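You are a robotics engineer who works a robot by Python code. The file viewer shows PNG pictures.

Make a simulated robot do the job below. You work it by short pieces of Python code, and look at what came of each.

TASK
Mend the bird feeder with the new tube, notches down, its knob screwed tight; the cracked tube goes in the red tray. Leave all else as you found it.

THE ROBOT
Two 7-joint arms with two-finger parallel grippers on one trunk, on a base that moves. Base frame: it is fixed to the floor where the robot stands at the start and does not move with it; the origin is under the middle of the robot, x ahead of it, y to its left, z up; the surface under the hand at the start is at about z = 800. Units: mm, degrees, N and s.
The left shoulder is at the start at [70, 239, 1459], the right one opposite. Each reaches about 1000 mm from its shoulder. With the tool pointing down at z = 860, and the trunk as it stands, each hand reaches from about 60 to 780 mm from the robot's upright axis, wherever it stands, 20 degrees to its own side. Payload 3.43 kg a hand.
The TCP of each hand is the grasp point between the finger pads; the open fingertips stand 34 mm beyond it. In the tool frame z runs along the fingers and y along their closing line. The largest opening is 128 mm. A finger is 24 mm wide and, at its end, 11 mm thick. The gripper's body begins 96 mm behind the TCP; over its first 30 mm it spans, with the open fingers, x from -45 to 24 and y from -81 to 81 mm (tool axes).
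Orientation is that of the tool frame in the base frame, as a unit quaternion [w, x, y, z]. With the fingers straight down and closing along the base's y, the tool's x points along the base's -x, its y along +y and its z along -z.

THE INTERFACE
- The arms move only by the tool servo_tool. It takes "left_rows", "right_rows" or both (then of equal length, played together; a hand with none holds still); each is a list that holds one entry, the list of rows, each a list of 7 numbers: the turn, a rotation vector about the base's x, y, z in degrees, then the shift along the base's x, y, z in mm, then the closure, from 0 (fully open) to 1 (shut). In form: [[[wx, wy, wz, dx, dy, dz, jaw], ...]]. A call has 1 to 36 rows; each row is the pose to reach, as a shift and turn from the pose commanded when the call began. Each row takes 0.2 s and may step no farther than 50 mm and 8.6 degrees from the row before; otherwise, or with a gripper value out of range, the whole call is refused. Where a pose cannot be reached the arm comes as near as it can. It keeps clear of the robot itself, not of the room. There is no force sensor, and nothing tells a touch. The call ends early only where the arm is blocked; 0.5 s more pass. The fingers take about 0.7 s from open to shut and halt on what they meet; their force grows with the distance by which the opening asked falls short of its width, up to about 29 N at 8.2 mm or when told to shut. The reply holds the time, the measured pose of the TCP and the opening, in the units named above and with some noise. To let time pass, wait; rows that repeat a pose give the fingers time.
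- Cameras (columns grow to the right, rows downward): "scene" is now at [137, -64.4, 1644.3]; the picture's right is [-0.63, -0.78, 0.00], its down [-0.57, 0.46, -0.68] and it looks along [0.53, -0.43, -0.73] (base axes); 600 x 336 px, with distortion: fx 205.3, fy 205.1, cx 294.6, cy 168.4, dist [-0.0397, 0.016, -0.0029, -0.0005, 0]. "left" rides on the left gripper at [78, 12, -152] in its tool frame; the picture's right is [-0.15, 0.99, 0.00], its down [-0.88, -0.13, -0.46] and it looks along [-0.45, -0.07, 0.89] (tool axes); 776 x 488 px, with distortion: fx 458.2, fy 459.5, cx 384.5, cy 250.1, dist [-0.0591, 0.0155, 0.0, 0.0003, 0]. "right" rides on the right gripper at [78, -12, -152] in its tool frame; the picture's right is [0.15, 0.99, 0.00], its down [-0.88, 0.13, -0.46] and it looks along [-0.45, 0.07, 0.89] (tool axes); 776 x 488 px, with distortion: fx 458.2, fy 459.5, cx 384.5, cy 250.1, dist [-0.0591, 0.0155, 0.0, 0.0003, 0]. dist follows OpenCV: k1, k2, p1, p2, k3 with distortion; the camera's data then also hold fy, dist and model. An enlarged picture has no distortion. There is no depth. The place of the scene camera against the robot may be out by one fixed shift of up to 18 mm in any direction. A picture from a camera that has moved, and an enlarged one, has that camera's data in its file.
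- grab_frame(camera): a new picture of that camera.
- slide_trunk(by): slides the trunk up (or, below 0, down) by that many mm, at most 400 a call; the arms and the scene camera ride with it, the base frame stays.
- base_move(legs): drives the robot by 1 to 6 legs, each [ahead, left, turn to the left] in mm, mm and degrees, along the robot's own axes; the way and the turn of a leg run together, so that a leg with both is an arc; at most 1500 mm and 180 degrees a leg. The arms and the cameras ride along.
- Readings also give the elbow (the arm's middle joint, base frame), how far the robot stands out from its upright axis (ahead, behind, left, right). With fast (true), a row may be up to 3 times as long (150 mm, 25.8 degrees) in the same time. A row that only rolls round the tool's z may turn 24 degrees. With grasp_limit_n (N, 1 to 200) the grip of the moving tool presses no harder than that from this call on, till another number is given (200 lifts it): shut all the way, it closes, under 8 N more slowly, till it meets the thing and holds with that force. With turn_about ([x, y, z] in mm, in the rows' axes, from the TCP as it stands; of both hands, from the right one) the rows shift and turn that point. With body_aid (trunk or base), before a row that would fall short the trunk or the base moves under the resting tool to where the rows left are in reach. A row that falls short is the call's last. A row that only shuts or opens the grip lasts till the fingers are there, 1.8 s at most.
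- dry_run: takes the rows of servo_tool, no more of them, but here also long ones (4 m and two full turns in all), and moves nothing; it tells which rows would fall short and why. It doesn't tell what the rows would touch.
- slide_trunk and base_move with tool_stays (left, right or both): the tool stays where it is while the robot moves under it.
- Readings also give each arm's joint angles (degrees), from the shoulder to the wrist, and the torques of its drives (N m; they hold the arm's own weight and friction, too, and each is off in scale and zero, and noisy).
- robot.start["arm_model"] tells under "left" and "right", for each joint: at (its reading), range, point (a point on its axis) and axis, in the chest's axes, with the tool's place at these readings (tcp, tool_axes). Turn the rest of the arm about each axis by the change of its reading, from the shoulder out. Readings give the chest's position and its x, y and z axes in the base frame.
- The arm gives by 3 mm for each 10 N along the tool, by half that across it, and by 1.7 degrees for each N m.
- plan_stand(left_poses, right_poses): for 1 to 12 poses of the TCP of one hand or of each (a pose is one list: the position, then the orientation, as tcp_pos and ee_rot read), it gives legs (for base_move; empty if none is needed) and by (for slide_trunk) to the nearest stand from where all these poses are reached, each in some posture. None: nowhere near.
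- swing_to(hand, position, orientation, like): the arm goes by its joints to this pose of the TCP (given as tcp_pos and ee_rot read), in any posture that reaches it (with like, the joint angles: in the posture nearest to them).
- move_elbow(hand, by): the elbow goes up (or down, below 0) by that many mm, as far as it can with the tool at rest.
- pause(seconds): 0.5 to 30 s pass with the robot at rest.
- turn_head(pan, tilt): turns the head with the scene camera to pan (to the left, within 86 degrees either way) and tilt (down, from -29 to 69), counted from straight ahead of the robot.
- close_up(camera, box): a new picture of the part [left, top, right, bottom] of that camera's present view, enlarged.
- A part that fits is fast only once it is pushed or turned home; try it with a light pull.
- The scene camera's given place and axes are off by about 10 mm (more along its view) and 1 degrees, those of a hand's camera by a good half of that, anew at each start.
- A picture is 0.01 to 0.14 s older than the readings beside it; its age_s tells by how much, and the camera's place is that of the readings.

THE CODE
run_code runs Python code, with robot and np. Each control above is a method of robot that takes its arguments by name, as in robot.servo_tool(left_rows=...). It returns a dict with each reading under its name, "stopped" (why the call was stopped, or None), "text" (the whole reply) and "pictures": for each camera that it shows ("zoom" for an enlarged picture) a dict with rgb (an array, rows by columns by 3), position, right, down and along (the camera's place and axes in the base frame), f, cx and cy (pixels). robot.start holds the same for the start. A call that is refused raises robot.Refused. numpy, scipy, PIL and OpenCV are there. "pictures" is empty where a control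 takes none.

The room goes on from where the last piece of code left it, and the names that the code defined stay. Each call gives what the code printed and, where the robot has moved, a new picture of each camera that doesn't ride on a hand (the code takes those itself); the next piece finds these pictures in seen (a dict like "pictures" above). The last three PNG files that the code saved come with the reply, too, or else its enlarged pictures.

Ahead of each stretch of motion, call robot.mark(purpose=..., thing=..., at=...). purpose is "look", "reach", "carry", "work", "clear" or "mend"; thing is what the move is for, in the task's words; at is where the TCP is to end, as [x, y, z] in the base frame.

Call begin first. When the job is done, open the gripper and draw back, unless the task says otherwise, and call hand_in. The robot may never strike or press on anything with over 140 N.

Request:
begin()

```text
The code runs in /workdir/runs/start0.
t: 0.0
left_tcp_pos: [702.5, 123.4, 1117.5]
left_ee_rot: [-0.001, -0.001, 1.0, 0.0]
left_finger_gap: 127.9
left_joint angles: [72.1, 21.4, -74.1, 76.1, 71.5, -94.4, 51.6]
left_joint torques: [30.69, 1.6, 9.24, 4.06, -0.05, -0.12, 0.06]
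left_elbow: [464.3, 368.3, 1340.1]
right_tcp_pos: [598.2, -340.1, 1016.8]
right_ee_rot: [-0.001, 0.0, 1.0, 0.0]
right_finger_gap: 128.0
right_joint angles: [36.1, -14.2, 35.3, 94.8, -33.6, -115.3, -39.8]
right_joint torques: [23.78, -2.09, -8.42, 4.6, -0.16, 0.52, 0.12]
right_elbow: [338.5, -152.3, 1136.3]
trunk travel left (down, up): [-939.0, 1.0]
robot x, y, heading: [-1.1, 4.5, -0.1]
stands out: [757.0, 299.0, 450.0, 422.0]
chest position: [5.8, 1.3, 1457.7]
chest axes: [[1.0, 0.0, -0.0046], [0.0, 1.0, -0.0002], [0.0046, 0.0002, 1.0]]
head pan, tilt: [-39.2, 46.8]
at 0 s; pictures: scene
```

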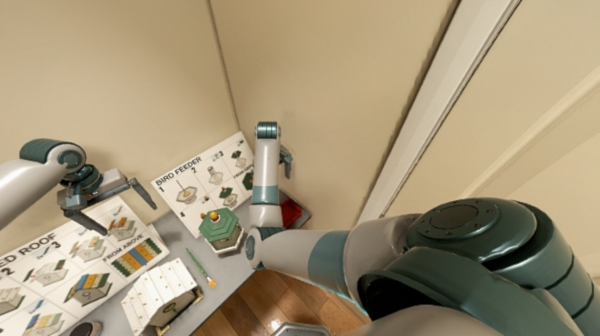

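```python
import os, json
from PIL import Image
print(robot.start.keys())
print(robot.start['text'])
print(robot.start['arm_model'])
def save(p,name):
    Image.fromarray(np.asarray(p['rgb']).astype(np.uint8)).save(name)
def info(p):
    return {k:(np.round(v,4).tolist() if not isinstance(v,str) else v) for k,v in p.items() if k!='rgb'}
r=robot.close_up(camera='scene',box=[140,120,320,270])
print(r['text']); z=r['pictures']['zoom']; print(info(z), z['rgb'].shape); save(z,'z1.png')
r=robot.grab_frame(camera='left'); pl=r['pictures']['left']; save(pl,'l.png'); print(info(pl))
r=robot.grab_frame(camera='right'); pr=r['pictures']['right']; save(pr,'r.png'); print(info(pr))
```

```text
dict_keys(['stopped', 'text', 't', 'left_tcp_pos', 'left_ee_rot', 'left_finger_gap', 'left_joint angles', 'left_joint torques', 'left_elbow', 'right_tcp_pos', 'right_ee_rot', 'right_finger_gap', 'right_joint angles', 'right_joint torques', 'right_elbow', 'trunk travel left (down, up)', 'robot x, y, heading', 'stands out', 'chest position', 'chest axes', 'head pan, tilt', 'pictures', 'arm_model'])
t: 0.0
left_tcp_pos: [702.5, 123.4, 1117.5]
left_ee_rot: [-0.001, -0.001, 1.0, 0.0]
left_finger_gap: 127.9
left_joint angles: [72.1, 21.4, -74.1, 76.1, 71.5, -94.4, 51.6]
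left_joint torques: [30.69, 1.6, 9.24, 4.06, -0.05, -0.12, 0.06]
left_elbow: [464.3, 368.3, 1340.1]
right_tcp_pos: [598.2, -340.1, 1016.8]
right_ee_rot: [-0.001, 0.0, 1.0, 0.0]
right_finger_gap: 128.0
right_joint angles: [36.1, -14.2, 35.3, 94.8, -33.6, -115.3, -39.8]
right_joint torques: [23.78, -2.09, -8.42, 4.6, -0.16, 0.52, 0.12]
right_elbow: [338.5, -152.3, 1136.3]
trunk travel left (down, up): [-939.0, 1.0]
robot x, y, heading: [-1.1, 4.5, -0.1]
stands out: [757.0, 299.0, 450.0, 422.0]
chest position: [5.8, 1.3, 1457.7]
chest axes: [[1.0, 0.0, -0.0046], [0.0, 1.0, -0.0002], [0.0046, 0.0002, 1.0]]
head pan, tilt: [-39.2, 46.8]
{'left': {'at': [72.11, 21.4, -74.1, 76.05, 71.46, -94.44, 51.63], 'range': [[-66.0, 170.0], [-23.0, 147.0], [-147.0, 147.0], [2.0, 144.0], [-164.0, 164.0], [-115.0, 115.0], [-172.0, 172.0]], 'point': [[63.3, 163.0, 0.7], [63.3, 239.1, 0.7], [177.3, 286.1, -35.5], [457.0, 366.3, -115.0], [548.5, 300.8, -116.3], [690.2, 122.0, -97.5], [690.7, 122.0, -152.5]], 'axis': [[0.0, -1.0, -0.0002], [0.3028, -0.0002, 0.953], [-0.8873, -0.365, 0.2819], [-0.1959, -0.2549, -0.9469], [-0.6191, 0.781, -0.0822], [-0.7833, -0.6216, -0.0063], [-0.0079, -0.0002, 1.0]], 'slides': [False, False, False, False, False, False, False], 'tcp': [692.1, 122.1, -333.5], 'tool_axes': [[-1.0, -0.001, -0.0079], [-0.001, 1.0, 0.0002], [0.0079, 0.0002, -1.0]]}, 'right': {'at': [36.08, -14.2, 35.29, 94.81, -33.65, -115.35, -39.82], 'range': [[-66.0, 170.0], [-23.0, 147.0], [-147.0, 147.0], [2.0, 144.0], [-164.0, 164.0], [-115.0, 115.0], [-172.0, 172.0]], 'point': [[63.3, -163.6, 0.6], [63.3, -239.7, 0.6], [137.1, -208.2, -99.7], [333.6, -152.9, -321.8], [428.7, -208.8, -299.5], [586.8, -341.3, -200.2], [587.3, -341.3, -255.2]], 'axis': [[0.0, -1.0, -0.0002], [-0.8054, 0.0001, -0.5927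], [0.5746, 0.2454, -0.7808], [-0.3467, -0.7912, -0.5038], [0.6906, -0.5788, 0.4337], [-0.6403, -0.7681, -0.0055], [0.0082, 0.0002, -1.0]], 'slides': [False, False, False, False, False, False, False], 'tcp': [588.8, -341.2, -436.2], 'tool_axes': [[-1.0, 0.0, -0.0082], [0.0, 1.0, 0.0002], [0.0082, 0.0002, -1.0]]}}
2.16 times; it has an f, cx and cy of its own
{'position': [137.0, -64.4, 1644.3], 'right': [-0.6317, -0.7752, 0.0031], 'down': [-0.5685, 0.4606, -0.6816], 'along': [0.527, -0.4324, -0.7317], 'f': 443.5, 'cx': 443.1, 'cy': 105.5, 'age_s': 0.11} (332, 600, 3)
{'position': [624.6, 133.1, 1269.2], 'right': [0.1449, 0.9895, -0.0004], 'down': [0.8811, -0.1289, 0.4551], 'along': [0.4502, -0.0663, -0.8904], 'f': 458.2, 'cx': 384.5, 'cy': 250.1, 'fy': 459.5, 'dist': [-0.0591, 0.0155, 0.0, 0.0003, 0.0], 'model': 'radial', 'age_s': 0.113}
{'position': [521.8, -353.1, 1169.4], 'right': [-0.1457, 0.9893, 0.0005], 'down': [0.8812, 0.1296, 0.4547], 'along': [0.4498, 0.0667, -0.8907], 'f': 458.2, 'cx': 384.5, 'cy': 250.1, 'fy': 459.5, 'dist': [-0.0591, 0.0155, 0.0, 0.0003, 0.0], 'model': 'radial', 'age_s': 0.113}
at 0 s; pictures: z1.png, l.png, r.png
```

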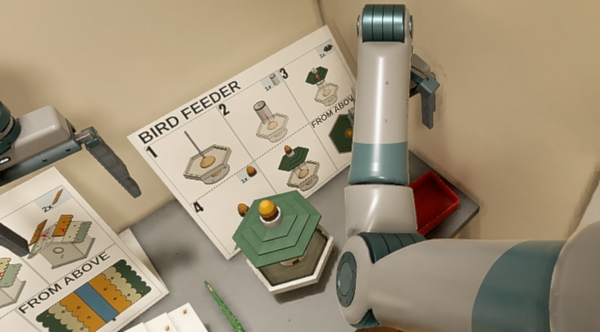

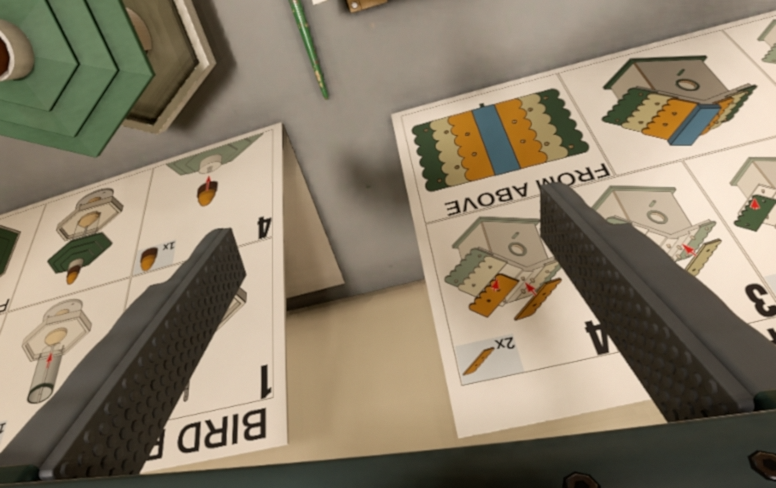

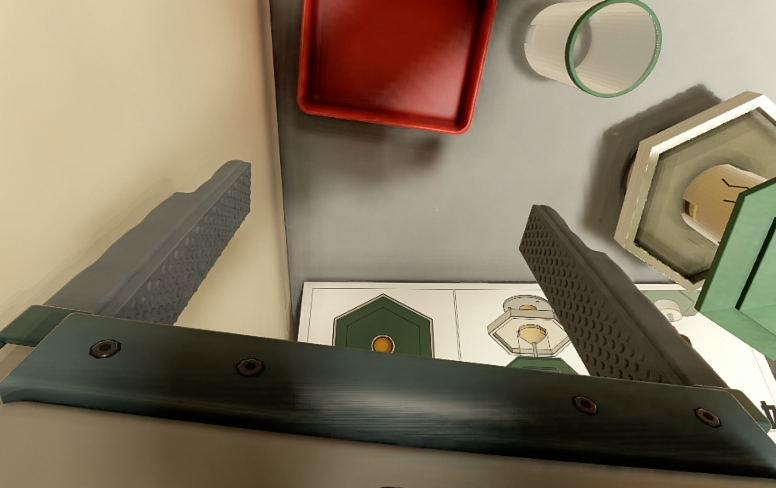

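```python
def zoom(cam,box,name):
    r=robot.close_up(camera=cam,box=box); z=r['pictures']['zoom']; save(z,name); print(r['text'],info(z)); return z
z1=zoom('scene',[150,130,260,220],'z1.png')
z2=zoom('scene',[185,195,265,265],'z2.png')
z3=zoom('right',[490,0,776,300],'z3.png')
```

```text
3.62 times; it has an f, cx and cy of its own {'position': [137.0, -64.4, 1644.3], 'right': [-0.6317, -0.7752, 0.0031], 'down': [-0.5685, 0.4606, -0.6816], 'along': [0.527, -0.4324, -0.7317], 'f': 742.7, 'cx': 628.9, 'cy': 140.0, 'age_s': 0.11}
4.60 times; it has an f, cx and cy of its own {'position': [137.0, -64.4, 1644.3], 'right': [-0.6317, -0.7752, 0.0031], 'down': [-0.5685, 0.4606, -0.6816], 'along': [0.527, -0.4324, -0.7317], 'f': 944.2, 'cx': 624.9, 'cy': -123.0, 'age_s': 0.11}
1.56 times; it has an f, cx and cy of its own {'position': [521.8, -353.1, 1169.4], 'right': [-0.1457, 0.9893, 0.0005], 'down': [0.8812, 0.1296, 0.4547], 'along': [0.4498, 0.0667, -0.8907], 'f': 713.2, 'cx': 127.4, 'cy': 406.9, 'age_s': 0.113}
at 0 s; pictures: z1.png, z2.png, z3.png
```

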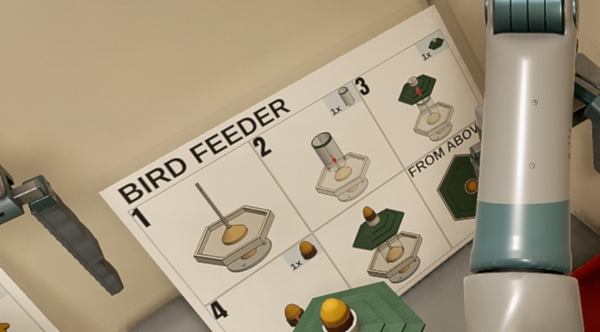

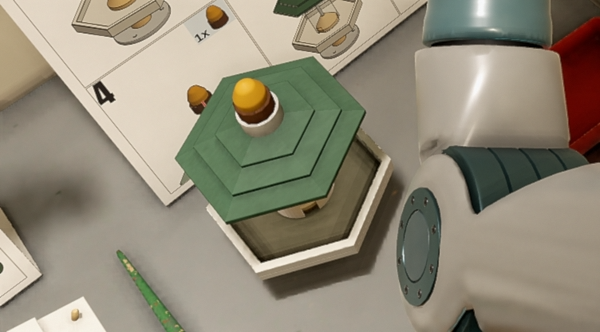

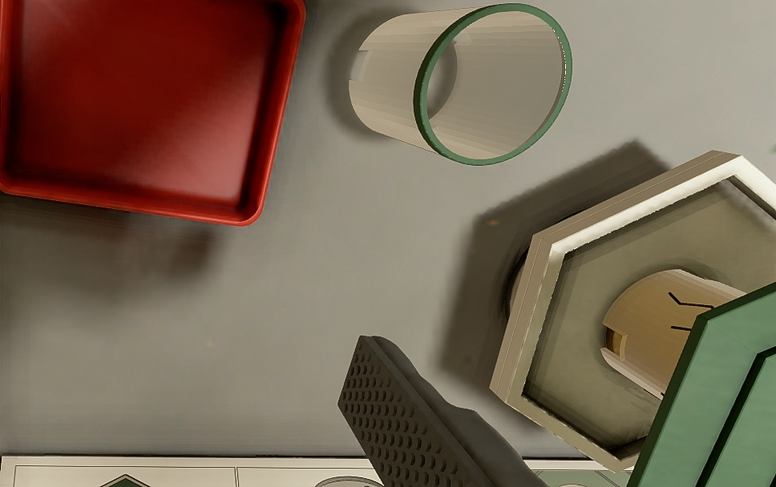

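```python
import cv2
from scipy.spatial.transform import Rotation as Rot
np.set_printoptions(precision=1,suppress=True,linewidth=150)
def K(p): return np.array([[p['f'],0,p['cx']],[0,p.get('fy',p['f']),p['cy']],[0,0,1.]])
def D(p): return np.array(p.get('dist',[0,0,0,0,0]),float)
def RR(p):
    M=np.array([p['right'],p['down'],p['along']],float); u,s,vt=np.linalg.svd(M); return u@vt
def ray(p,u,v):
    x=cv2.undistortPoints(np.array([[[u,v]]],float),K(p),D(p))[0,0]
    d=RR(p).T@np.array([x[0],x[1],1]); return np.array(p['position'],float),d/np.linalg.norm(d)
def onz(p,u,v,z):
    o,d=ray(p,u,v); return o+d*(z-o[2])/d[2]
def proj(p,X):
    X=np.atleast_2d(np.array(X,float)); c=(X-np.array(p['position']))@RR(p).T
    return cv2.projectPoints(c,np.zeros(3),np.zeros(3),K(p),D(p))[0][:,0]
def tri(obs):
    A=np.zeros((3,3));b=np.zeros(3);rs=[ray(*o) for o in obs]
    for o,d in rs:
        M=np.eye(3)-np.outer(d,d);A+=M;b+=M@o
    X=np.linalg.solve(A,b)
    return X,[round(float(np.linalg.norm(np.cross(X-o,d))),1) for o,d in rs]
ps=robot.start['pictures']['scene']
print('brush tip',tri([(z2,118,251),(pl,327,98)]))
print('sheet corner',tri([(z2,170,205),(pl,282,123)]))
for n,uv in dict(t1=(299,110),t2=(468,133),t3=(495,5)).items(): print(n,onz(pr,*uv,825))
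print('tube bottom',onz(z3,400,75,800),'top',[onz(z3,493,85,z) for z in (880,900,920)])
print('base corners',[onz(z3,*uv,840) for uv in [(490,390),(532,235),(715,151)]])
print('knob',[onz(z2,250,92,z) for z in (950,975,1000,1025)])
print('collar L',[onz(pl,0,50,z) for z in (950,975,1000,1025)])
z4=zoom('left',[0,0,260,200],'z4.png')
z5=zoom('left',[0,130,300,420],'z5.png')
z6=zoom('right',[290,270,720,400],'z6.png')
```

```text
brush tip (array([684. ,  71.1, 794.4]), [6.5, 6.5])
sheet corner (array([701.5,  19.5, 788.8]), [7.2, 7.2])
t1 [ 590.8 -406.3  825. ]
t2 [ 589.3 -279.7  825. ]
t3 [ 502.1 -280.7  825. ]
tube bottom [ 516.4 -224.2  800. ] top [array([ 515.8, -217. ,  880. ]), array([ 516.2, -226.4,  900. ]), array([ 516.6, -235.8,  920. ])]
base corners [array([ 651.5, -146. ,  840. ]), array([ 572.8, -156.5,  840. ]), array([526. , -91.9, 840. ])]
knob [array([643.9, -79.8, 950. ]), array([625.6, -79.2, 975. ]), array([ 607.4,  -78.7, 1000. ]), array([ 589.1,  -78.1, 1025. ])]
collar L [array([ 601.9, -121.7,  950. ]), array([ 603.7, -101.8,  975. ]), array([ 605.4,  -81.8, 1000. ]), array([ 607.2,  -61.8, 1025. ])]
2.30 times; it has an f, cx and cy of its own {'position': [624.6, 133.1, 1269.2], 'right': [0.1449, 0.9895, -0.0004], 'down': [0.8811, -0.1289, 0.4551], 'along': [0.4502, -0.0663, -0.8904], 'f': 1055.9, 'cx': 960.0, 'cy': 603.0, 'age_s': 0.113}
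1.62 times; it has an f, cx and cy of its own {'position': [624.6, 133.1, 1269.2], 'right': [0.1449, 0.9895, -0.0004], 'down': [0.8811, -0.1289, 0.4551], 'along': [0.4502, -0.0663, -0.8904], 'f': 740.9, 'cx': 673.5, 'cy': 201.4, 'age_s': 0.113}
1.75 times; it has an f, cx and cy of its own {'position': [521.8, -353.1, 1169.4], 'right': [-0.1457, 0.9893, 0.0005], 'down': [0.8812, 0.1296, 0.4547], 'along': [0.4498, 0.0667, -0.8907], 'f': 804.1, 'cx': 167.3, 'cy': 90.6, 'age_s': 0.113}
at 0 s; pictures: z4.png, z5.png, z6.png
```

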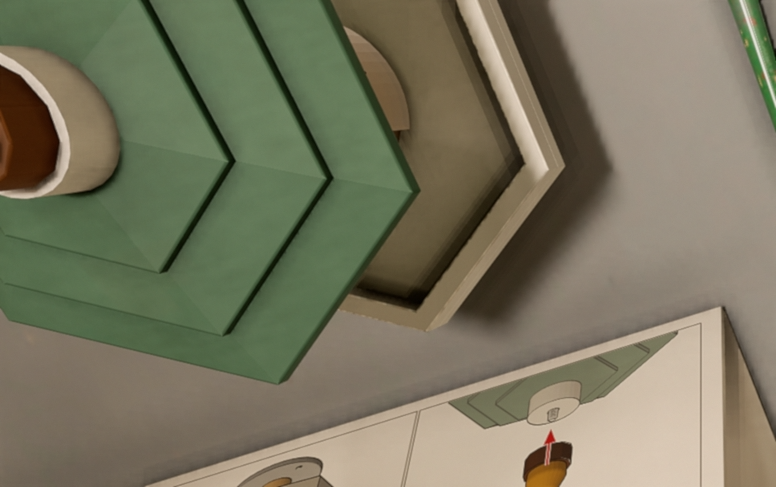

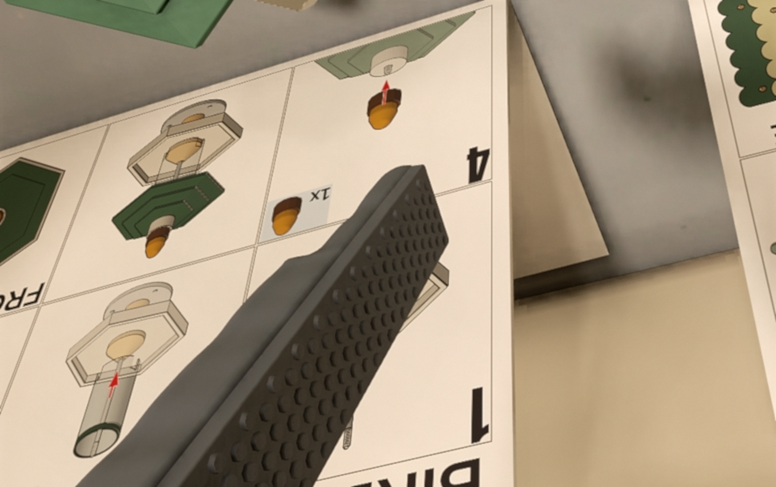

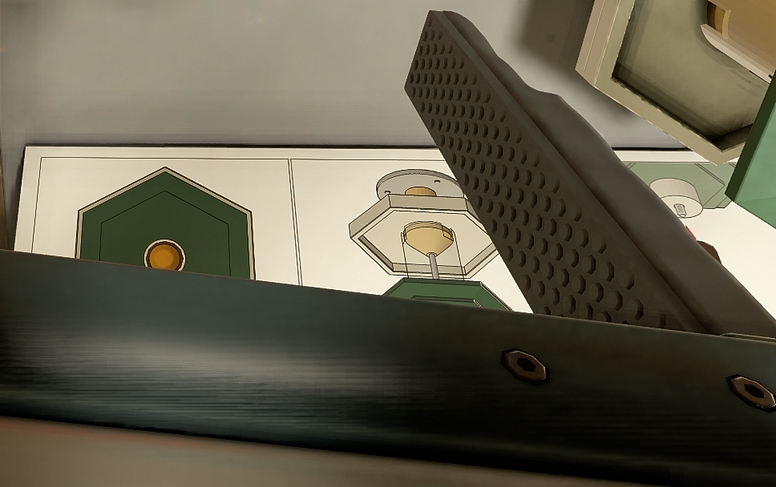

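```python
zs=zoom('scene',[195,203,251,258],'z1.png')
zr=zoom('right',[590,70,776,350],'z2.png')
zt=zoom('right',[510,0,680,110],'z3.png')
```

```text
5.85 times; it has an f, cx and cy of its own {'position': [137.0, -64.4, 1644.3], 'right': [-0.6317, -0.7752, 0.0031], 'down': [-0.5685, 0.4606, -0.6816], 'along': [0.527, -0.4324, -0.7317], 'f': 1201.6, 'cx': 724.3, 'cy': -203.6, 'age_s': 0.11}
1.67 times; it has an f, cx and cy of its own {'position': [521.8, -353.1, 1169.4], 'right': [-0.1457, 0.9893, 0.0005], 'down': [0.8812, 0.1296, 0.4547], 'along': [0.4498, 0.0667, -0.8907], 'f': 767.3, 'cx': 78.1, 'cy': 313.9, 'age_s': 0.113}
4.15 times; it has an f, cx and cy of its own {'position': [521.8, -353.1, 1169.4], 'right': [-0.1457, 0.9893, 0.0005], 'down': [0.8812, 0.1296, 0.4547], 'along': [0.4498, 0.0667, -0.8907], 'f': 1899.4, 'cx': -509.6, 'cy': 1072.1, 'age_s': 0.113}
at 0 s; pictures: z1.png, z2.png, z3.png
```

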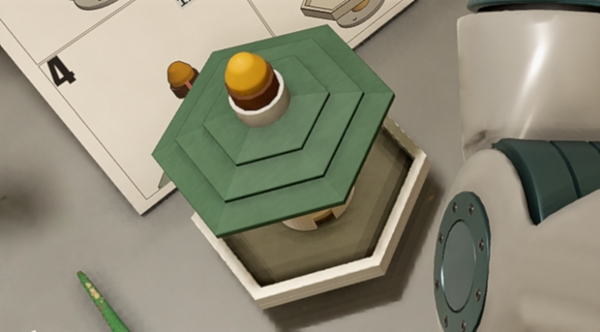

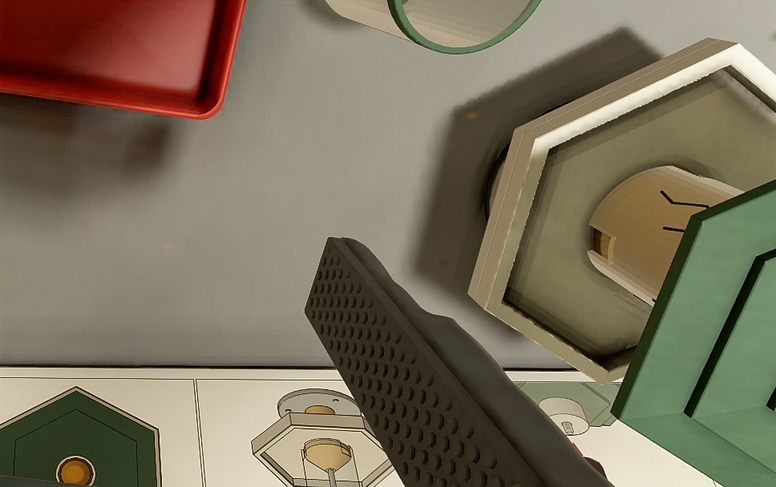

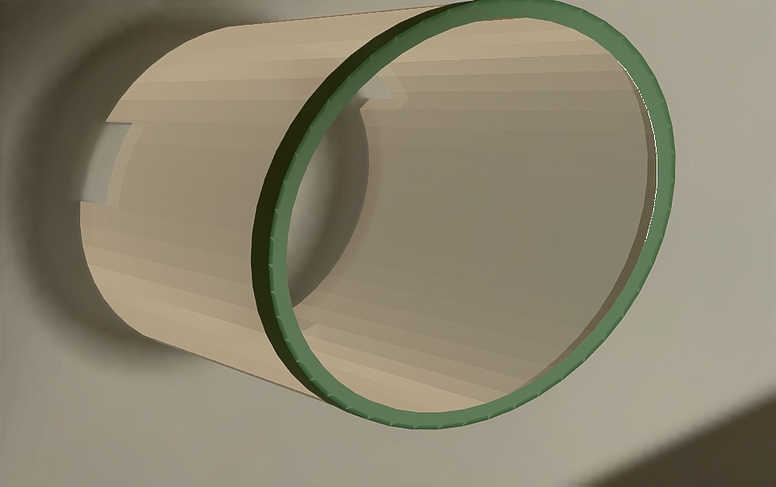

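```python
from scipy.optimize import least_squares
def adj(p,d):
    q=dict(p); Rm=Rot.from_rotvec(np.radians(d[3:6])).as_matrix()
    q['position']=np.array(p['position'])+d[:3]
    for k in('right','down','along'): q[k]=Rm@np.array(p[k])
    return q
for n,l in dict(baseR=[(zr,487,306),(zr,535,138),(zr,738,43)],baseL=[(z4,547,172),(z4,413,322)],baseS=[(zs,427,155),(zs,380,265),(zs,254,299),(zs,192,217)]).items():
    print(n,[onz(*o,845) for o in l])
for n,l in dict(R=[(zr,694,214),(zr,618,418)],L=[(z4,417,190),(z4,280,382),(z4,8,320)],S=[(zs,152,153),(zs,213,52),(zs,328,25),(zs,394,95),(zs,343,202),(zs,219,235)]).items():
    print(n,[onz(*o,945) for o in l])
```

```text
baseR [array([ 653.4, -138.3,  845. ]), array([ 574.3, -148.9,  845. ]), array([525.9, -84. , 845. ])]
baseL [array([638. , -24.9, 845. ]), array([683.6, -95.3, 845. ])]
baseS [array([ 575.7, -152.5,  845. ]), array([526.3, -88.9, 845. ]), array([558.2, -14.4, 845. ]), array([637.,  -5., 845.])]
R [array([ 573.3, -153.6,  945. ]), array([ 648.2, -141.8,  945. ])]
L [array([634. , -26.1, 945. ]), array([681.3, -89.5, 945. ]), array([ 651.3, -162.8,  945. ])]
S [array([629.7,  -9.4, 945. ]), array([674.5, -68. , 945. ]), array([ 645.6, -136.6,  945. ]), array([ 570.7, -145.7,  945. ]), array([526. , -86.8, 945. ]), array([553.8, -20.4, 945. ])]
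at 0 s; pictures: none, as the robot has not moved
```

```python
def hexp(c,Rr,yaw,z,k): a=np.radians(yaw+60*k); return np.array([c[0]+Rr*np.cos(a),c[1]+Rr*np.sin(a),z])
# k=0 at about -5deg
obsB=[('R',zr,487,306,-1),('R',zr,535,138,-2),('R',zr,738,43,3),('L',z4,547,172,1),('L',z4,413,322,0),('S',zs,427,155,-2),('S',zs,380,265,3),('S',zs,254,299,2),('S',zs,192,217,1)]
obsR=[('R',zr,694,214,-2),('R',zr,618,418,-1),('L',z4,417,190,1),('L',z4,280,382,0),('L',z4,8,320,-1),('S',zs,152,153,1),('S',zs,213,52,0),('S',zs,328,25,-1),('S',zs,394,95,-2),('S',zs,343,202,3),('S',zs,219,235,2)]
def res(x):
    c=x[:2]; ds={'R':x[8:14],'L':x[14:20],'S':x[20:26]}; o=[]
    for k,p,u,v,i in obsB: o+=list((proj(adj(p,ds[k]),hexp(c,x[2],x[3],x[4],i))[0]-[u,v])/2)
    for k,p,u,v,i in obsR: o+=list((proj(adj(p,ds[k]),hexp(c,x[5],x[6],x[7],i))[0]-[u,v])/2)
    for X,l in [(x[26:29],[('S',zs,79,272),('L',pl,327,98)]),(x[29:32],[('S',zs,140,215),('L',z4,722,307)])]:
        for k,p,u,v in l: o+=list((proj(adj(p,ds[k]),X)[0]-[u,v])/2)
    o+=list(ds['R'][:3]/3)+list(ds['R'][3:]/.4)+list(ds['L'][:3]/3)+list(ds['L'][3:]/.4)+list(ds['S'][:3]/10)+list(ds['S'][3:]/.7)
    return np.array(o)
x0=np.r_[605,-85,80,-5,845,80,-5,945,np.zeros(18),684,71,800,701,19,800]
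s=least_squares(res,x0); x=s.x; print(x[:8],'\n',x[8:14],x[14:20],x[20:26],x[26:],np.abs(s.fun).max())
dR,dL,dS=x[8:14],x[14:20],x[20:26]
cov=np.linalg.inv(s.jac.T@s.jac); print(np.sqrt(np.diag(cov))[:8])
def axis_z(p,u,v,c):
    o,d=ray(p,u,v); t=np.dot(np.array(c)-o[:2],d[:2])/np.dot(d[:2],d[:2]); return o+d*t
zsa=adj(zs,dS)
for n,uv in dict(knobtop=(246,66),knob_mid=(250,78),collar_top=(256,92),collar_bot=(262,105)).items(): print(n,axis_z(zsa,*uv,x[:2]))
print('scale mm/px',np.linalg.norm(np.array([605,-85,1000])-zsa['position'])/1201)
```

```text
[604.4 -84.   78.4   6.1 860.5  75.    7.2 950.6] 
 [ 1.1 -0.8  6.4  0.   0.4 -0.4] [-1.4  1.3 -7.1  0.6 -0.1  0.3] [ 2.8 -5.8  8.1  0.2 -0.  -0.4] [686.4  71.9 798.6 702.9  23.  794.1] 2.7132839872994055
[2.5 2.5 0.8 0.4 4.7 0.7 0.3 3.8]
knobtop [ 604.4  -85.1 1020.1]
knob_mid [ 604.4  -83.8 1007.5]
collar_top [604.4 -82.8 991.7]
collar_bot [604.5 -82.1 976.3]
scale mm/px 0.6672518634250503
at 0 s; pictures: none, as the robot has not moved
```

```python
def ortho(p,z,xr=(380,860),yr=(-480,320),s=1.2):
    xs=np.arange(xr[1],xr[0],-1/s); ys=np.arange(yr[1],yr[0],-1/s)
    Y,X=np.meshgrid(ys,xs); P=np.stack([X.ravel(),Y.ravel(),np.full(X.size,z)],1)
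    uv=proj(p,P).reshape(*X.shape,2).astype(np.float32)
    im=cv2.remap(np.ascontiguousarray(p['rgb']).astype(np.uint8),uv[...,0],uv[...,1],cv2.INTER_CUBIC)
    for xx in range(int(np.ceil(xr[0]/50)*50),xr[1],50):
        r_=int((xr[1]-xx)*s); cv2.line(im,(0,r_),(im.shape[1],r_),(0,255,255),1) if xx%100==0 else None; cv2.putText(im,str(xx),(2,r_),0,.4,(0,0,255))
    for yy in range(int(np.ceil(yr[0]/100)*100),yr[1],100):
        c_=int((yr[1]-yy)*s); cv2.line(im,(c_,0),(c_,im.shape[0]),(0,255,255),1); cv2.putText(im,str(yy),(c_,12),0,.4,(0,0,255))
    return im
zz=zoom('scene',[90,150,330,336],'z0.png')
Image.fromarray(ortho(adj(zz,dS),800)).save('o1.png')
Image.fromarray(ortho(adj(pr,dR),800)).save('o2.png')
zi=zoom('scene',[175,160,215,208],'z1.png')
```

```text
1.73 times; it has an f, cx and cy of its own {'position': [137.0, -64.4, 1644.3], 'right': [-0.6317, -0.7752, 0.0031], 'down': [-0.5685, 0.4606, -0.6816], 'along': [0.527, -0.4324, -0.7317], 'f': 355.9, 'cx': 450.4, 'cy': 31.8, 'age_s': 0.11}
6.80 times; it has an f, cx and cy of its own {'position': [137.0, -64.4, 1644.3], 'right': [-0.6317, -0.7752, 0.0031], 'down': [-0.5685, 0.4606, -0.6816], 'along': [0.527, -0.4324, -0.7317], 'f': 1396.0, 'cx': 984.0, 'cy': 57.0, 'age_s': 0.11}
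at 0 s; pictures: o1.png, o2.png, z1.png
```

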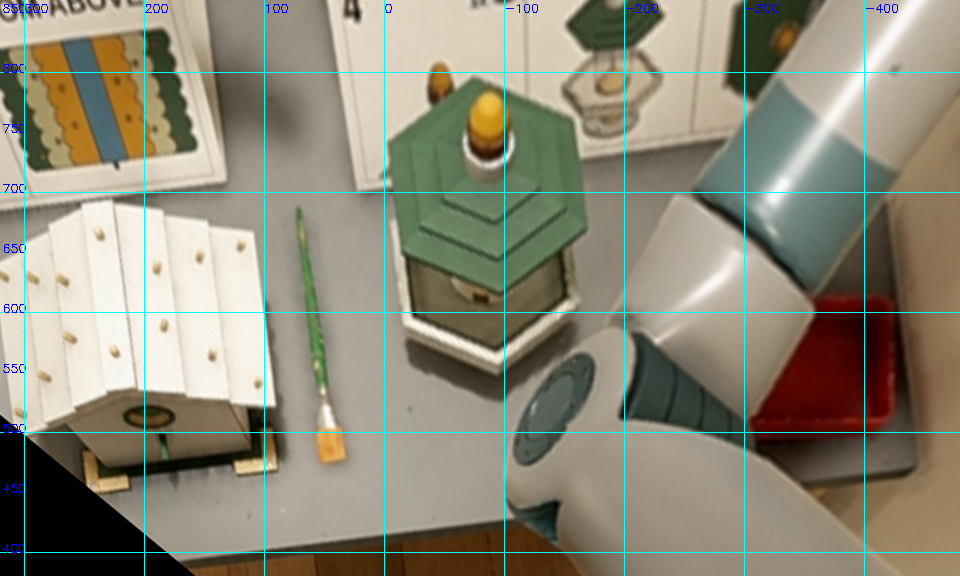

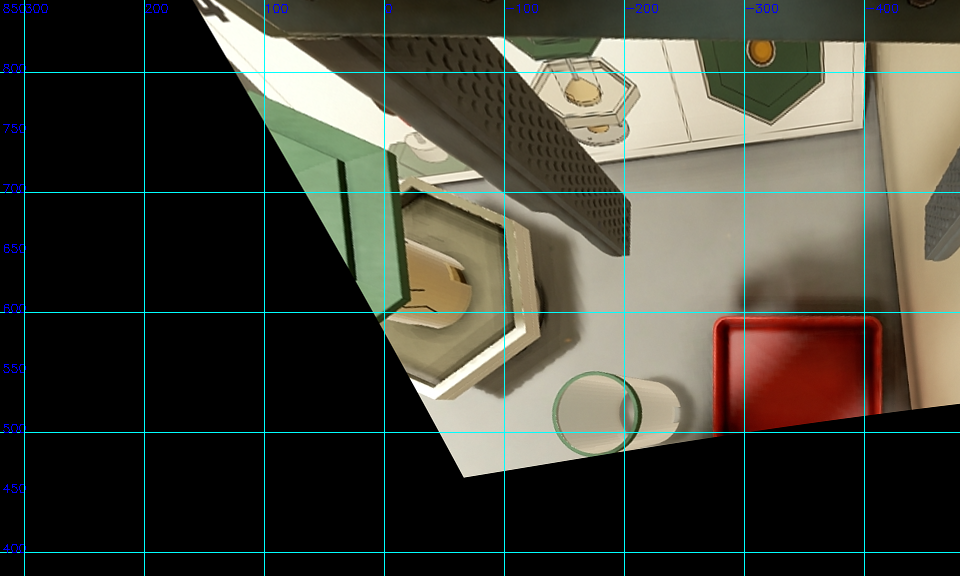

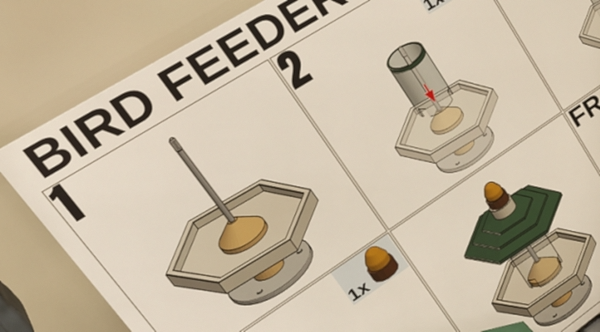

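```python
def quatR(q): return Rot.from_quat([q[1],q[2],q[3],q[0]])
R0=Rot.from_matrix(np.diag([-1.,1,-1]))
def Ryaw(y): return Rot.from_euler('z',y,degrees=True)*R0
def Rq(R): q=R.as_quat(); return [q[3],q[0],q[1],q[2]]
def dry(hand,p0,y0,wps):
    rows=[list(np.r_[0,0,y-y0,np.array(p)-p0,0]) for p,y in wps]
    r=robot.dry_run(**{hand+'_rows':[rows]}); print(r['text']); return r
pR=np.array(robot.start['right_tcp_pos']); pL=np.array(robot.start['left_tcp_pos'])
r=dry('right',pR,0,[([600,-250,1085],0),([604,-84,1085],0),([604,-84,1030],0)]); print(r.keys())
r=dry('right',pR,0,[([600,-250,1085],0),([604,-84,1085],0)]+[([604,-84,1030],-y) for y in range(0,260,20)])
r=dry('right',pR,0,[([600,-250,1085],0),([604,-84,1085],0)]+[([604,-84,1030],y) for y in range(0,260,20)])
r=dry('left',pL,0,[([604,-84,1085],0)]+[([604,-84,1030],-y) for y in range(0,260,20)])
r=dry('left',pL,0,[([604,-84,1085],0)]+[([604,-84,1030],y) for y in range(0,260,20)])
```

```text
right hand would fall short: row 1, 2, 3 (row 1: the arm would meet the robot's body; short by 106.0 mm and 0.0 degrees; another posture of the arm reaches the last pose; with body_aid the robot looks for a place from which the rows are in reach)
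dict_keys(['stopped', 'text', 'right hand would fall short', 'pictures'])
right hand would fall short: row 1, 2, 3, 4, 5, 6, 7, 8, 9, 10, 11, 12, 13, 14, 15 (row 1: the arm would meet the robot's body; short by 106.0 mm and 0.0 degrees; another posture of the arm reaches the last pose; with body_aid the robot looks for a place from which the rows are in reach)
right hand would fall short: row 1, 2, 3, 4, 5, 6, 7, 8, 9, 10, 11, 12, 13, 14, 15 (row 1: the arm would meet the robot's body; short by 106.0 mm and 0.0 degrees; another posture of the arm reaches the last pose; with body_aid the robot looks for a place from which the rows are in reach)
every row is in reach
left hand would fall short: row 9, 10, 11, 12, 13, 14 (row 9: the arm would meet the robot's body; short by 0.0 mm and 7.0 degrees; another posture of the arm reaches the last pose; with body_aid the robot looks for a place from which the rows are in reach)
at 0 s; pictures: scene
```

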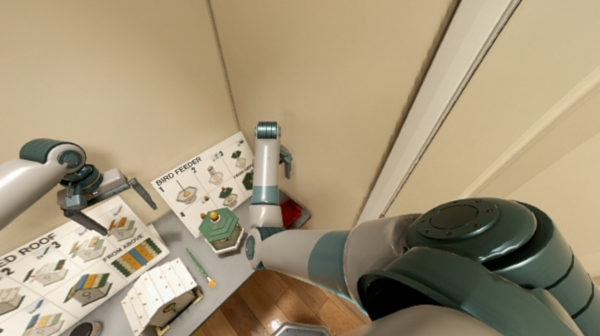

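```python
AM=robot.start['arm_model']
CP=np.array(robot.start['chest position']); CA=np.array(robot.start['chest axes'])
def fk(hand,q,cp=None):
    m=AM[hand]; cp=CP if cp is None else np.array(cp); Rm=np.eye(3); t=np.zeros(3); pts=[]
    for i in range(7):
        p=np.array(m['point'][i]); a=np.array(m['axis'][i]); a=a/np.linalg.norm(a)
        pts.append(Rm@p+t)
        Ri=Rot.from_rotvec(a*np.radians(q[i]-m['at'][i])).as_matrix()
        t=Rm@(p-Ri@p)+t; Rm=Rm@Ri
    tcp=Rm@np.array(m['tcp'])+t; ax=Rm@np.array(m['tool_axes']).T
    return CA.T@tcp+cp, CA.T@ax, np.array([CA.T@p+cp for p in pts])
def ik(hand,p,Rt,q0,ey=None,ez=None,cp=None):
    m=AM[hand]; lo,hi=np.array(m['range']).T
    def f(q):
        t,A,P=fk(hand,q,cp); o=list(t-p)+list(np.degrees((Rot.from_matrix(A)*Rt.inv()).as_rotvec())*5)
        if ey is not None: o.append((P[3][1]-ey)*.3)
        if ez is not None: o.append((P[3][2]-ez)*.3)
        return np.r_[o,(q-q0)*.002]
    s=least_squares(f,np.clip(q0,lo+.01,hi-.01),bounds=(lo,hi)); return s.x,np.abs(s.fun[:6]).max(),fk(hand,s.x,cp)[2][3]
qR=np.array(robot.start['right_joint angles']); qL=np.array(robot.start['left_joint angles'])
print(fk('right',qR)[0],fk('right',qR)[2][3])
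for p in ([598,-340,1017],[604,-84,1030],[604,-84,945],[604,-84,1130],[516,-224,900],[530,-345,910],[665,-260,837]):
    for ey in (-200,-280,-340):
        q,e,el=ik('right',np.array(p),Ryaw(0),qR,ey=ey); print(p,ey,q,round(e,1),el)
# wall on the right
print([onz(adj(pr,dR),*uv,800) for uv in [(270,0),(280,150),(290,290)]])
print([onz(adj(ps,dS),*uv,0) for uv in [(357,222),(385,215),(400,212)]])
```

```text
[ 593. -340. 1019.] [ 338.  -151.7 1134.5]
[598, -340, 1017] -200 [  35.5  -12.2   32.9   92.7  -30.7 -115.   -36.8] 3.6 [ 336.4 -165.  1129.9]
[598, -340, 1017] -280 [  32.4   -7.6   26.3   91.7  -22.3 -115.   -29.8] 13.0 [ 322.2 -196.2 1113.5]
[598, -340, 1017] -340 [  28.4   22.1  -11.1   92.8   27.7 -115.    12.6] 7.5 [ 287.4 -394.1 1122.4]
[604, -84, 1030] -200 [  38.     6.5  -35.1   88.9   28.4 -115.    39.2] 7.2 [ 353.5 -268.6 1137.5]
[604, -84, 1030] -280 [  39.9    9.3  -39.    90.3   33.5 -115.    43.3] 0.6 [ 361.7 -287.6 1147.4]
[604, -84, 1030] -340 [  48.6   17.3  -55.4   90.4   49.2 -105.6   54.9] 0.0 [ 394.1 -340.  1196.2]
[604, -84, 945] -200 [  28.2   -3.7  -19.7   82.3    6.5 -110.    21.4] 0.0 [ 297.7 -200.  1096.4]
[604, -84, 945] -280 [  35.     8.3  -39.5   82.3   28.2 -104.8   38.7] 0.0 [ 334.5 -280.  1122.8]
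[604, -84, 945] -340 [ 46.7  17.6 -62.8  82.3  48.  -93.4  53.3] 0.0 [ 382.8 -340.  1182.7]
[604, -84, 1130] -200 [  32.2  -23.     2.2   94.3  -25.7 -115.    -4.7] 51.1 [ 307.3  -72.2 1141.5]
[604, -84, 1130] -280 [  32.3  -23.     2.4   94.2  -25.7 -115.    -4.8] 50.8 [ 307.9  -72.3 1141.9]
[604, -84, 1130] -340 [  32.4  -23.     2.5   94.1  -25.7 -115.    -4.9] 50.5 [ 308.3  -72.4 1142.2]
[516, -224, 900] -200 [  12.1   -5.4    3.8   99.    -6.5 -110.6   -4.9] 0.0 [ 190.3 -200.  1047.7]
[516, -224, 900] -280 [  12.6    6.3   -9.2   99.     8.6 -110.4   10.7] 0.0 [ 193.9 -280.  1049.1]
[516, -224, 900] -340 [  15.    15.2  -19.8   99.    20.  -107.5   22.5] 0.0 [ 206.5 -340.  1063.9]
[530, -345, 910] -200 [  19.    -7.    25.6   95.5  -15.  -109.4  -27.7] 0.0 [ 235.6 -200.  1063.9]
[530, -345, 910] -280 [  15.1    4.7   11.1   95.5    1.7 -111.2  -11.4] 0.0 [ 210.9 -280.  1054.7]
[530, -345, 910] -340 [  14.1   13.6    0.9   95.5   13.8 -109.7    0.5] 0.0 [ 202.2 -340.  1062.5]
[665, -260, 837] -200 [ 34.5  -6.6  19.5  55.1 -16.2 -86.7 -11.9] 0.0 [ 336.  -200.  1123.6]
[665, -260, 837] -280 [ 33.4   6.3  -9.9  55.1  10.7 -87.5   4.4] 0.0 [ 330.6 -280.  1119.7]
[665, -260, 837] -340 [ 37.5  16.2 -34.8  55.1  32.3 -82.5  17. ] 0.0 [ 344.1 -340.  1144. ]
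[array([ 519.1, -438.3,  800. ]), array([ 629.9, -425.9,  800. ]), array([ 764.9, -411.2,  800. ])]
[array([  465.8, -1058.2,     0. ]), array([  345.3, -1311.2,     0. ]), array([  273. , -1445.7,     0. ])]
at 0 s; pictures: none, as the robot has not moved
```

```python
def Rpose(yaw,tilt=0): return Rot.from_euler('z',yaw,degrees=True)*Rot.from_euler('y',-tilt,degrees=True)*R0
# state: x,y,z,yaw,tilt,jaw
cmd={'left':np.r_[pL,0,0,0.],'right':np.r_[pR,0,0,0.]}
last={}
def jaw(g): return 1-g/128.
def mkrows(hand,states):
    c=cmd[hand]; rows=[]
    for s in states:
        if abs(s[4]-c[4])<1e-9 and (abs(s[4])<1e-9 or True): rv=np.array([0,0,s[3]-c[3]])
        else: rv=np.degrees((Rpose(s[3],s[4])*Rpose(c[3],c[4]).inv()).as_rotvec())
        rows.append([float(v) for v in np.r_[rv,s[:3]-c[:3],np.clip(s[5],0,1)]])
    return rows
def plan(hand,wps,v=35,w=8,blend=0,n=None,ease=.5):
    P=np.array([cmd[hand]]+[np.array(x,float) for x in wps])
    seg=np.array([max(np.linalg.norm(b[:3]-a[:3])/v,np.hypot(b[3]-a[3],b[4]-a[4])/w,1e-3) for a,b in zip(P,P[1:])])
    T=np.r_[0,np.cumsum(seg)]
    f=lambda t: np.array([np.interp(t,T,P[:,k]) for k in range(6)]).T
    if n is None: n=max(2,int(np.ceil(T[-1]+2*ease)))
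    sp=np.ones(n)
    if n>=3 and ease: sp[0]=sp[-1]=1-ease
    t=np.cumsum(sp)/sp.sum()*T[-1]
    if blend:
        out=[]
        for ti in t:
            b=min(blend,ti,T[-1]-ti); out.append(f(ti+np.linspace(-b,b,9)).mean(0))
        return np.array(out)
    return f(t)
def show(r,hands=('left','right')):
    for h in hands:
        R_=quatR(r[h+'_ee_rot']); e=np.degrees((R_*Rpose(cmd[h][3],cmd[h][4]).inv()).as_rotvec())
        print(h,'tcp',r[h+'_tcp_pos'],'cmd',cmd[h][:5],'roterr',e,'gap',r[h+'_finger_gap'],'\n   q',r[h+'_joint angles'],'tq',r[h+'_joint torques'],'el',r[h+'_elbow'])
    print('t',r['t'],'stopped',r['stopped'])
def run(left=None,right=None,quiet=False,**kw):
    global last
    S={h:np.array(s) for h,s in (('left',left),('right',right)) if s is not None}
    n=max(len(s) for s in S.values())
    for h in S: S[h]=np.vstack([S[h]]+[S[h][-1:]]*(n-len(S[h])))
    r=robot.servo_tool(**{h+'_rows':[mkrows(h,s)] for h,s in S.items()},**kw)
    for h in S: cmd[h]=S[h][-1].copy()
    last=r
    if r['stopped'] or 'short' in r['text']: print(r['text'])
    if not quiet: show(r,S.keys())
    return r
def check(left=None,right=None):
    S={h:np.array(s) for h,s in (('left',left),('right',right)) if s is not None}
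    n=max(len(s) for s in S.values())
    for h in S: S[h]=np.vstack([S[h]]+[S[h][-1:]]*(n-len(S[h])))
    r=robot.dry_run(**{h+'_rows':[mkrows(h,s)] for h,s in S.items()}); print(n,'rows:',r['text']); return 'every row' in r['text']
def grab(cam,name=None):
    r=robot.grab_frame(camera=cam); p=r['pictures'][cam]
    if name: save(p,name)
    return p
C=np.array([604.4,-84.0])
pth=plan('left',[[625,-35,1098,-110,0,jaw(85)]])
check(left=plan('left',[[625,-35,1098,-110,0,jaw(85)],[*C,1075,-215,0,jaw(60)]]))
robot.mark(purpose='reach',thing='knob',at=[604,-84,1030])
r=run(left=pth); print(r['text'])
a1=grab('left','l.png'); ra1=r
```

```text
28 rows: every row is in reach
left tcp [623.8, -33.8, 1100.1] cmd [ 625.  -35. 1098. -110.    0.] roterr [-0.1  0.2 -0. ] gap 85.1 
   q [74.9, 9.1, -85.7, 81.6, 74.9, -89.6, -38.0] tq [29.82, 0.93, 9.47, 3.96, -0.16, -0.07, 0.05] el [482.7, 272.9, 1350.7]
t 4.5 stopped None
t: 4.5
left_tcp_pos: [623.8, -33.8, 1100.1]
left_ee_rot: [0.0, 0.819, 0.573, -0.002]
left_finger_gap: 85.1
left_joint angles: [74.9, 9.1, -85.7, 81.6, 74.9, -89.6, -38.0]
left_joint torques: [29.82, 0.93, 9.47, 3.96, -0.16, -0.07, 0.05]
left_elbow: [482.7, 272.9, 1350.7]
right_tcp_pos: [598.0, -340.6, 1016.7]
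right_ee_rot: [-0.001, 0.0, 1.0, 0.0]
right_finger_gap: 128.0
right_joint angles: [36.1, -14.2, 35.3, 94.8, -33.7, -115.3, -39.8]
right_joint torques: [24.12, -1.37, -8.77, 4.05, -0.13, 0.48, 0.08]
right_elbow: [338.5, -152.3, 1136.3]
left joints allow a turn about the tool's z of: [130.0, -220.0]
trunk travel left (down, up): [-939.0, 1.0]
robot x, y, heading: [-1.1, 4.5, -0.1]
stands out: [693.0, 299.0, 344.0, 422.0]
chest position: [7.5, 0.1, 1457.2]
chest axes: [[1.0, 0.0, -0.0045], [0.0, 1.0, 0.0003], [0.0045, -0.0003, 1.0]]
head pan, tilt: [-39.2, 46.8]
at 4 s; pictures: scene, l.png
```

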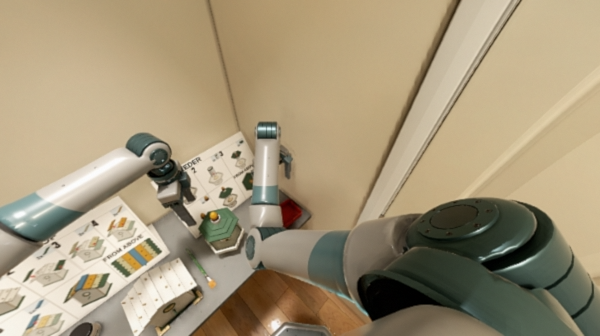

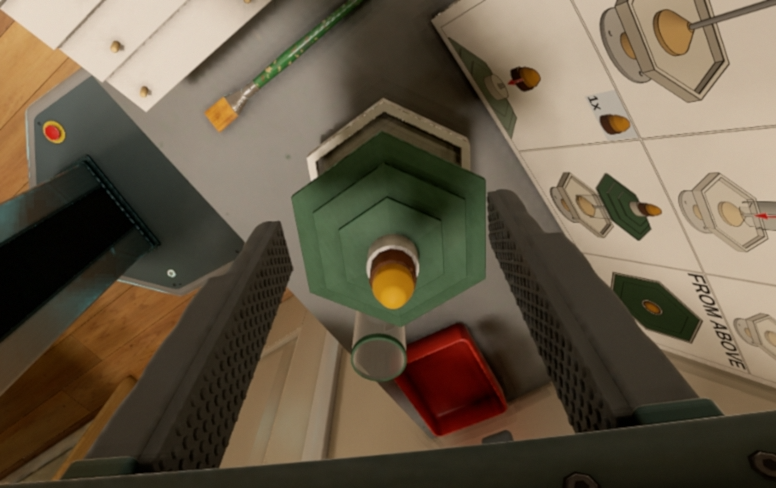

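```python
b1=zoom('left',[270,90,510,330],'z1.png')
b2=zoom('left',[345,225,445,320],'z2.png')
b3=zoom('left',[320,290,520,440],'z3.png')
```

```text
2.02 times; it has an f, cx and cy of its own {'position': [660.6, 32.0, 1251.5], 'right': [0.8802, -0.4746, -0.0006], 'down': [-0.4219, -0.7829, 0.4572], 'along': [-0.2175, -0.4022, -0.8894], 'f': 924.6, 'cx': 376.7, 'cy': 325.6, 'age_s': 0.121}
5.13 times; it has an f, cx and cy of its own {'position': [660.6, 32.0, 1251.5], 'right': [0.8802, -0.4746, -0.0006], 'down': [-0.4219, -0.7829, 0.4572], 'along': [-0.2175, -0.4022, -0.8894], 'f': 2352.2, 'cx': 334.0, 'cy': 128.5, 'age_s': 0.121}
3.20 times; it has an f, cx and cy of its own {'position': [660.6, 32.0, 1251.5], 'right': [0.8802, -0.4746, -0.0006], 'down': [-0.4219, -0.7829, 0.4572], 'along': [-0.2175, -0.4022, -0.8894], 'f': 1466.6, 'cx': 272.3, 'cy': -127.6, 'age_s': 0.121}
at 4 s; pictures: z1.png, z2.png, z3.png
```

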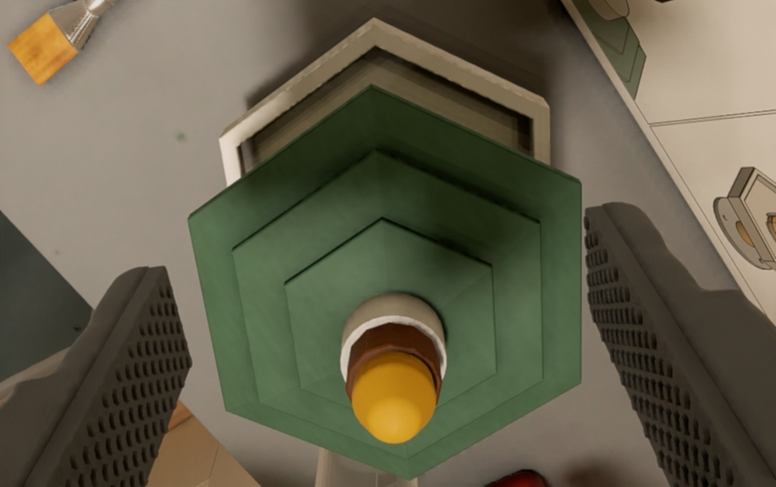

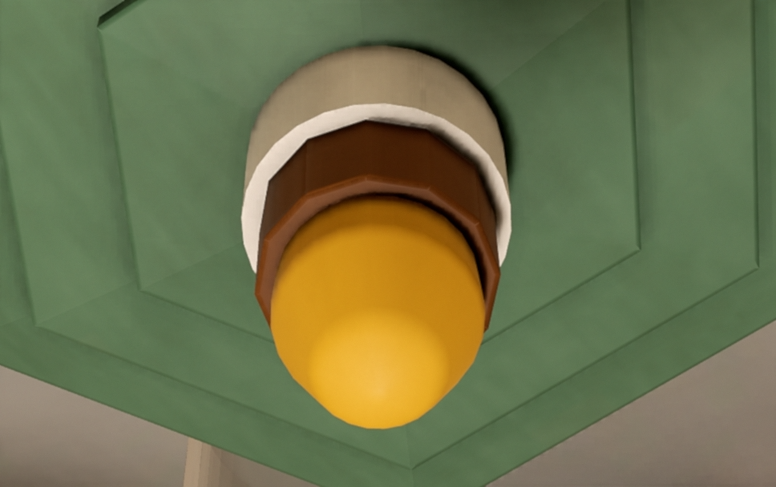

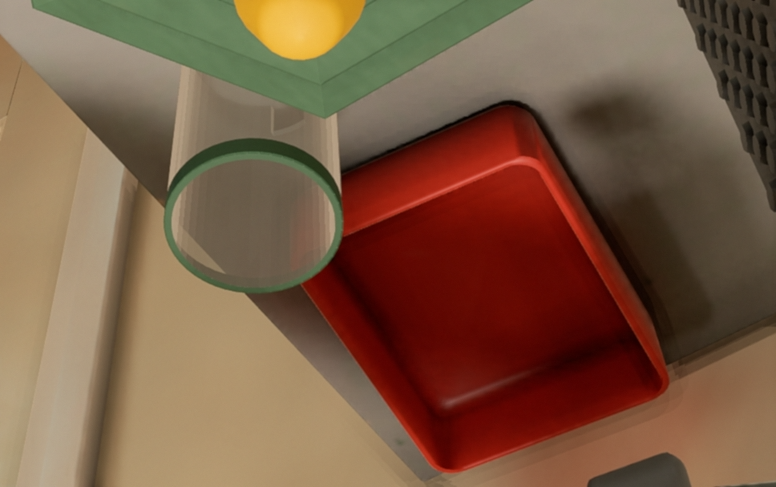

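```python
def adjH(p,d):
    # mount error given in the camera's own axes
    q=dict(p); M=RR(p); q['position']=np.array(p['position'])+M.T@d[:3]
    M2=(M.T@Rot.from_rotvec(np.radians(d[3:6])).as_matrix()).T
    q['right'],q['down'],q['along']=M2; return q
obsR2=[('L',b1,373,87,1),('L',b1,581,183,0),('L',b1,580,382,-1),('L',b1,410,480,-2),('L',b1,226,410,3),('L',b1,189,218,2)]
def res(x,OB,OR):
    c=x[:2]; ds={'R':x[8:14],'L':x[14:20],'S':x[20:26]}; o=[]
    for k,p,u,v,i in OB: o+=list((proj(adjH(p,ds[k]),hexp(c,x[2],x[3],x[4],i))[0]-[u,v])/3)
    for k,p,u,v,i in OR: o+=list((proj(adjH(p,ds[k]),hexp(c,x[5],x[6],x[7],i))[0]-[u,v])/2)
    o+=list(ds['R'][:3]/3)+list(ds['R'][3:]/.4)+list(ds['L'][:3]/3)+list(ds['L'][3:]/.4)+list(ds['S'][:3]/10)+list(ds['S'][3:]/.7)
    return np.array(o)
s=least_squares(res,np.r_[x[:8],np.zeros(18)],args=(obsB,obsR+obsR2)); x=s.x; print(x[:8],'\n',x[8:14],x[14:20],x[20:26],np.abs(s.fun).max())
print(np.sqrt(np.diag(np.linalg.inv(s.jac.T@s.jac)))[:8])
b2a=adjH(b2,x[14:20])
for n,uv in dict(collar_bot=(380,45,18),collar_top=(377,103,18),knob_bot=(372,121,15.5),brown_top=(370,175,15.5),tip=(377,400,0)).items():
    dd=np.array(b2a['position'][:2])-x[:2]; dd/=np.linalg.norm(dd)
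    print(n,axis_z(b2a,uv[0],uv[1],x[:2]+dd*uv[2]))
dist=np.linalg.norm(np.array([*x[:2],995])-b2a['position']); print('collar dia',270*dist/2352,'knob',243*(dist-12)/2352)
```

```text
[600.1 -88.   77.    6.5 866.8  74.5   7.4 955.6] 
 [-0.6  2.1 -5.9  0.3  0.1  0.3] [-2.8 -5.5  4.8  0.5  0.2 -0.3] [ 4.3 -7.1 -2.   0.2  0.2  0.2] 2.002604791740358
[0.9 1.3 0.7 0.5 4.  0.6 0.3 3.2]
collar_bot [608.5 -72.  985.9]
collar_top [ 607.9  -71.8 1001.8]
knob_bot [ 606.2  -73.7 1001.4]
brown_top [ 605.9  -73.6 1014.7]
tip [ 599.1  -87.5 1036.1]
collar dia 32.70223838297572 knob 28.1922186263108
at 4 s; pictures: none, as the robot has not moved
```

```python
r=run(left=plan('left',[[601,-87,1085,-232,0,jaw(60)]])); print([l for l in r['text'].split('\n') if 'allow' in l])
a2=grab('left','l.png'); ra2=r
c1=zoom('left',[250,60,530,320],'z1.png')
c2=zoom('left',[330,170,450,290],'z2.png')
```

```text
left tcp [599.2, -88.2, 1085.8] cmd [ 601.  -87. 1085. -232.    0.] roterr [ 0.1 -0.1 -0.1] gap 60.5 
   q [78.7, 3.1, -94.5, 79.7, 79.4, -83.0, -154.4] tq [30.32, 0.16, 9.8, 2.57, -0.07, -0.04, 0.09] el [491.4, 232.8, 1371.6]
t 8.4 stopped None
["left joints allow a turn about the tool's z of: [10.0, -340.0]"]
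1.86 times; it has an f, cx and cy of its own {'position': [637.7, -159.3, 1238.7], 'right': [-0.8705, -0.4922, -0.0021], 'down': [-0.4384, 0.7734, 0.4578], 'along': [-0.2237, 0.3995, -0.889], 'f': 850.4, 'cx': 377.5, 'cy': 357.1, 'age_s': 0.107}
4.06 times; it has an f, cx and cy of its own {'position': [637.7, -159.3, 1238.7], 'right': [-0.8705, -0.4922, -0.0021], 'down': [-0.4384, 0.7734, 0.4578], 'along': [-0.2237, 0.3995, -0.889], 'f': 1861.2, 'cx': 365.5, 'cy': 325.5, 'age_s': 0.107}
at 8 s; pictures: scene, l.png, z1.png, z2.png
```

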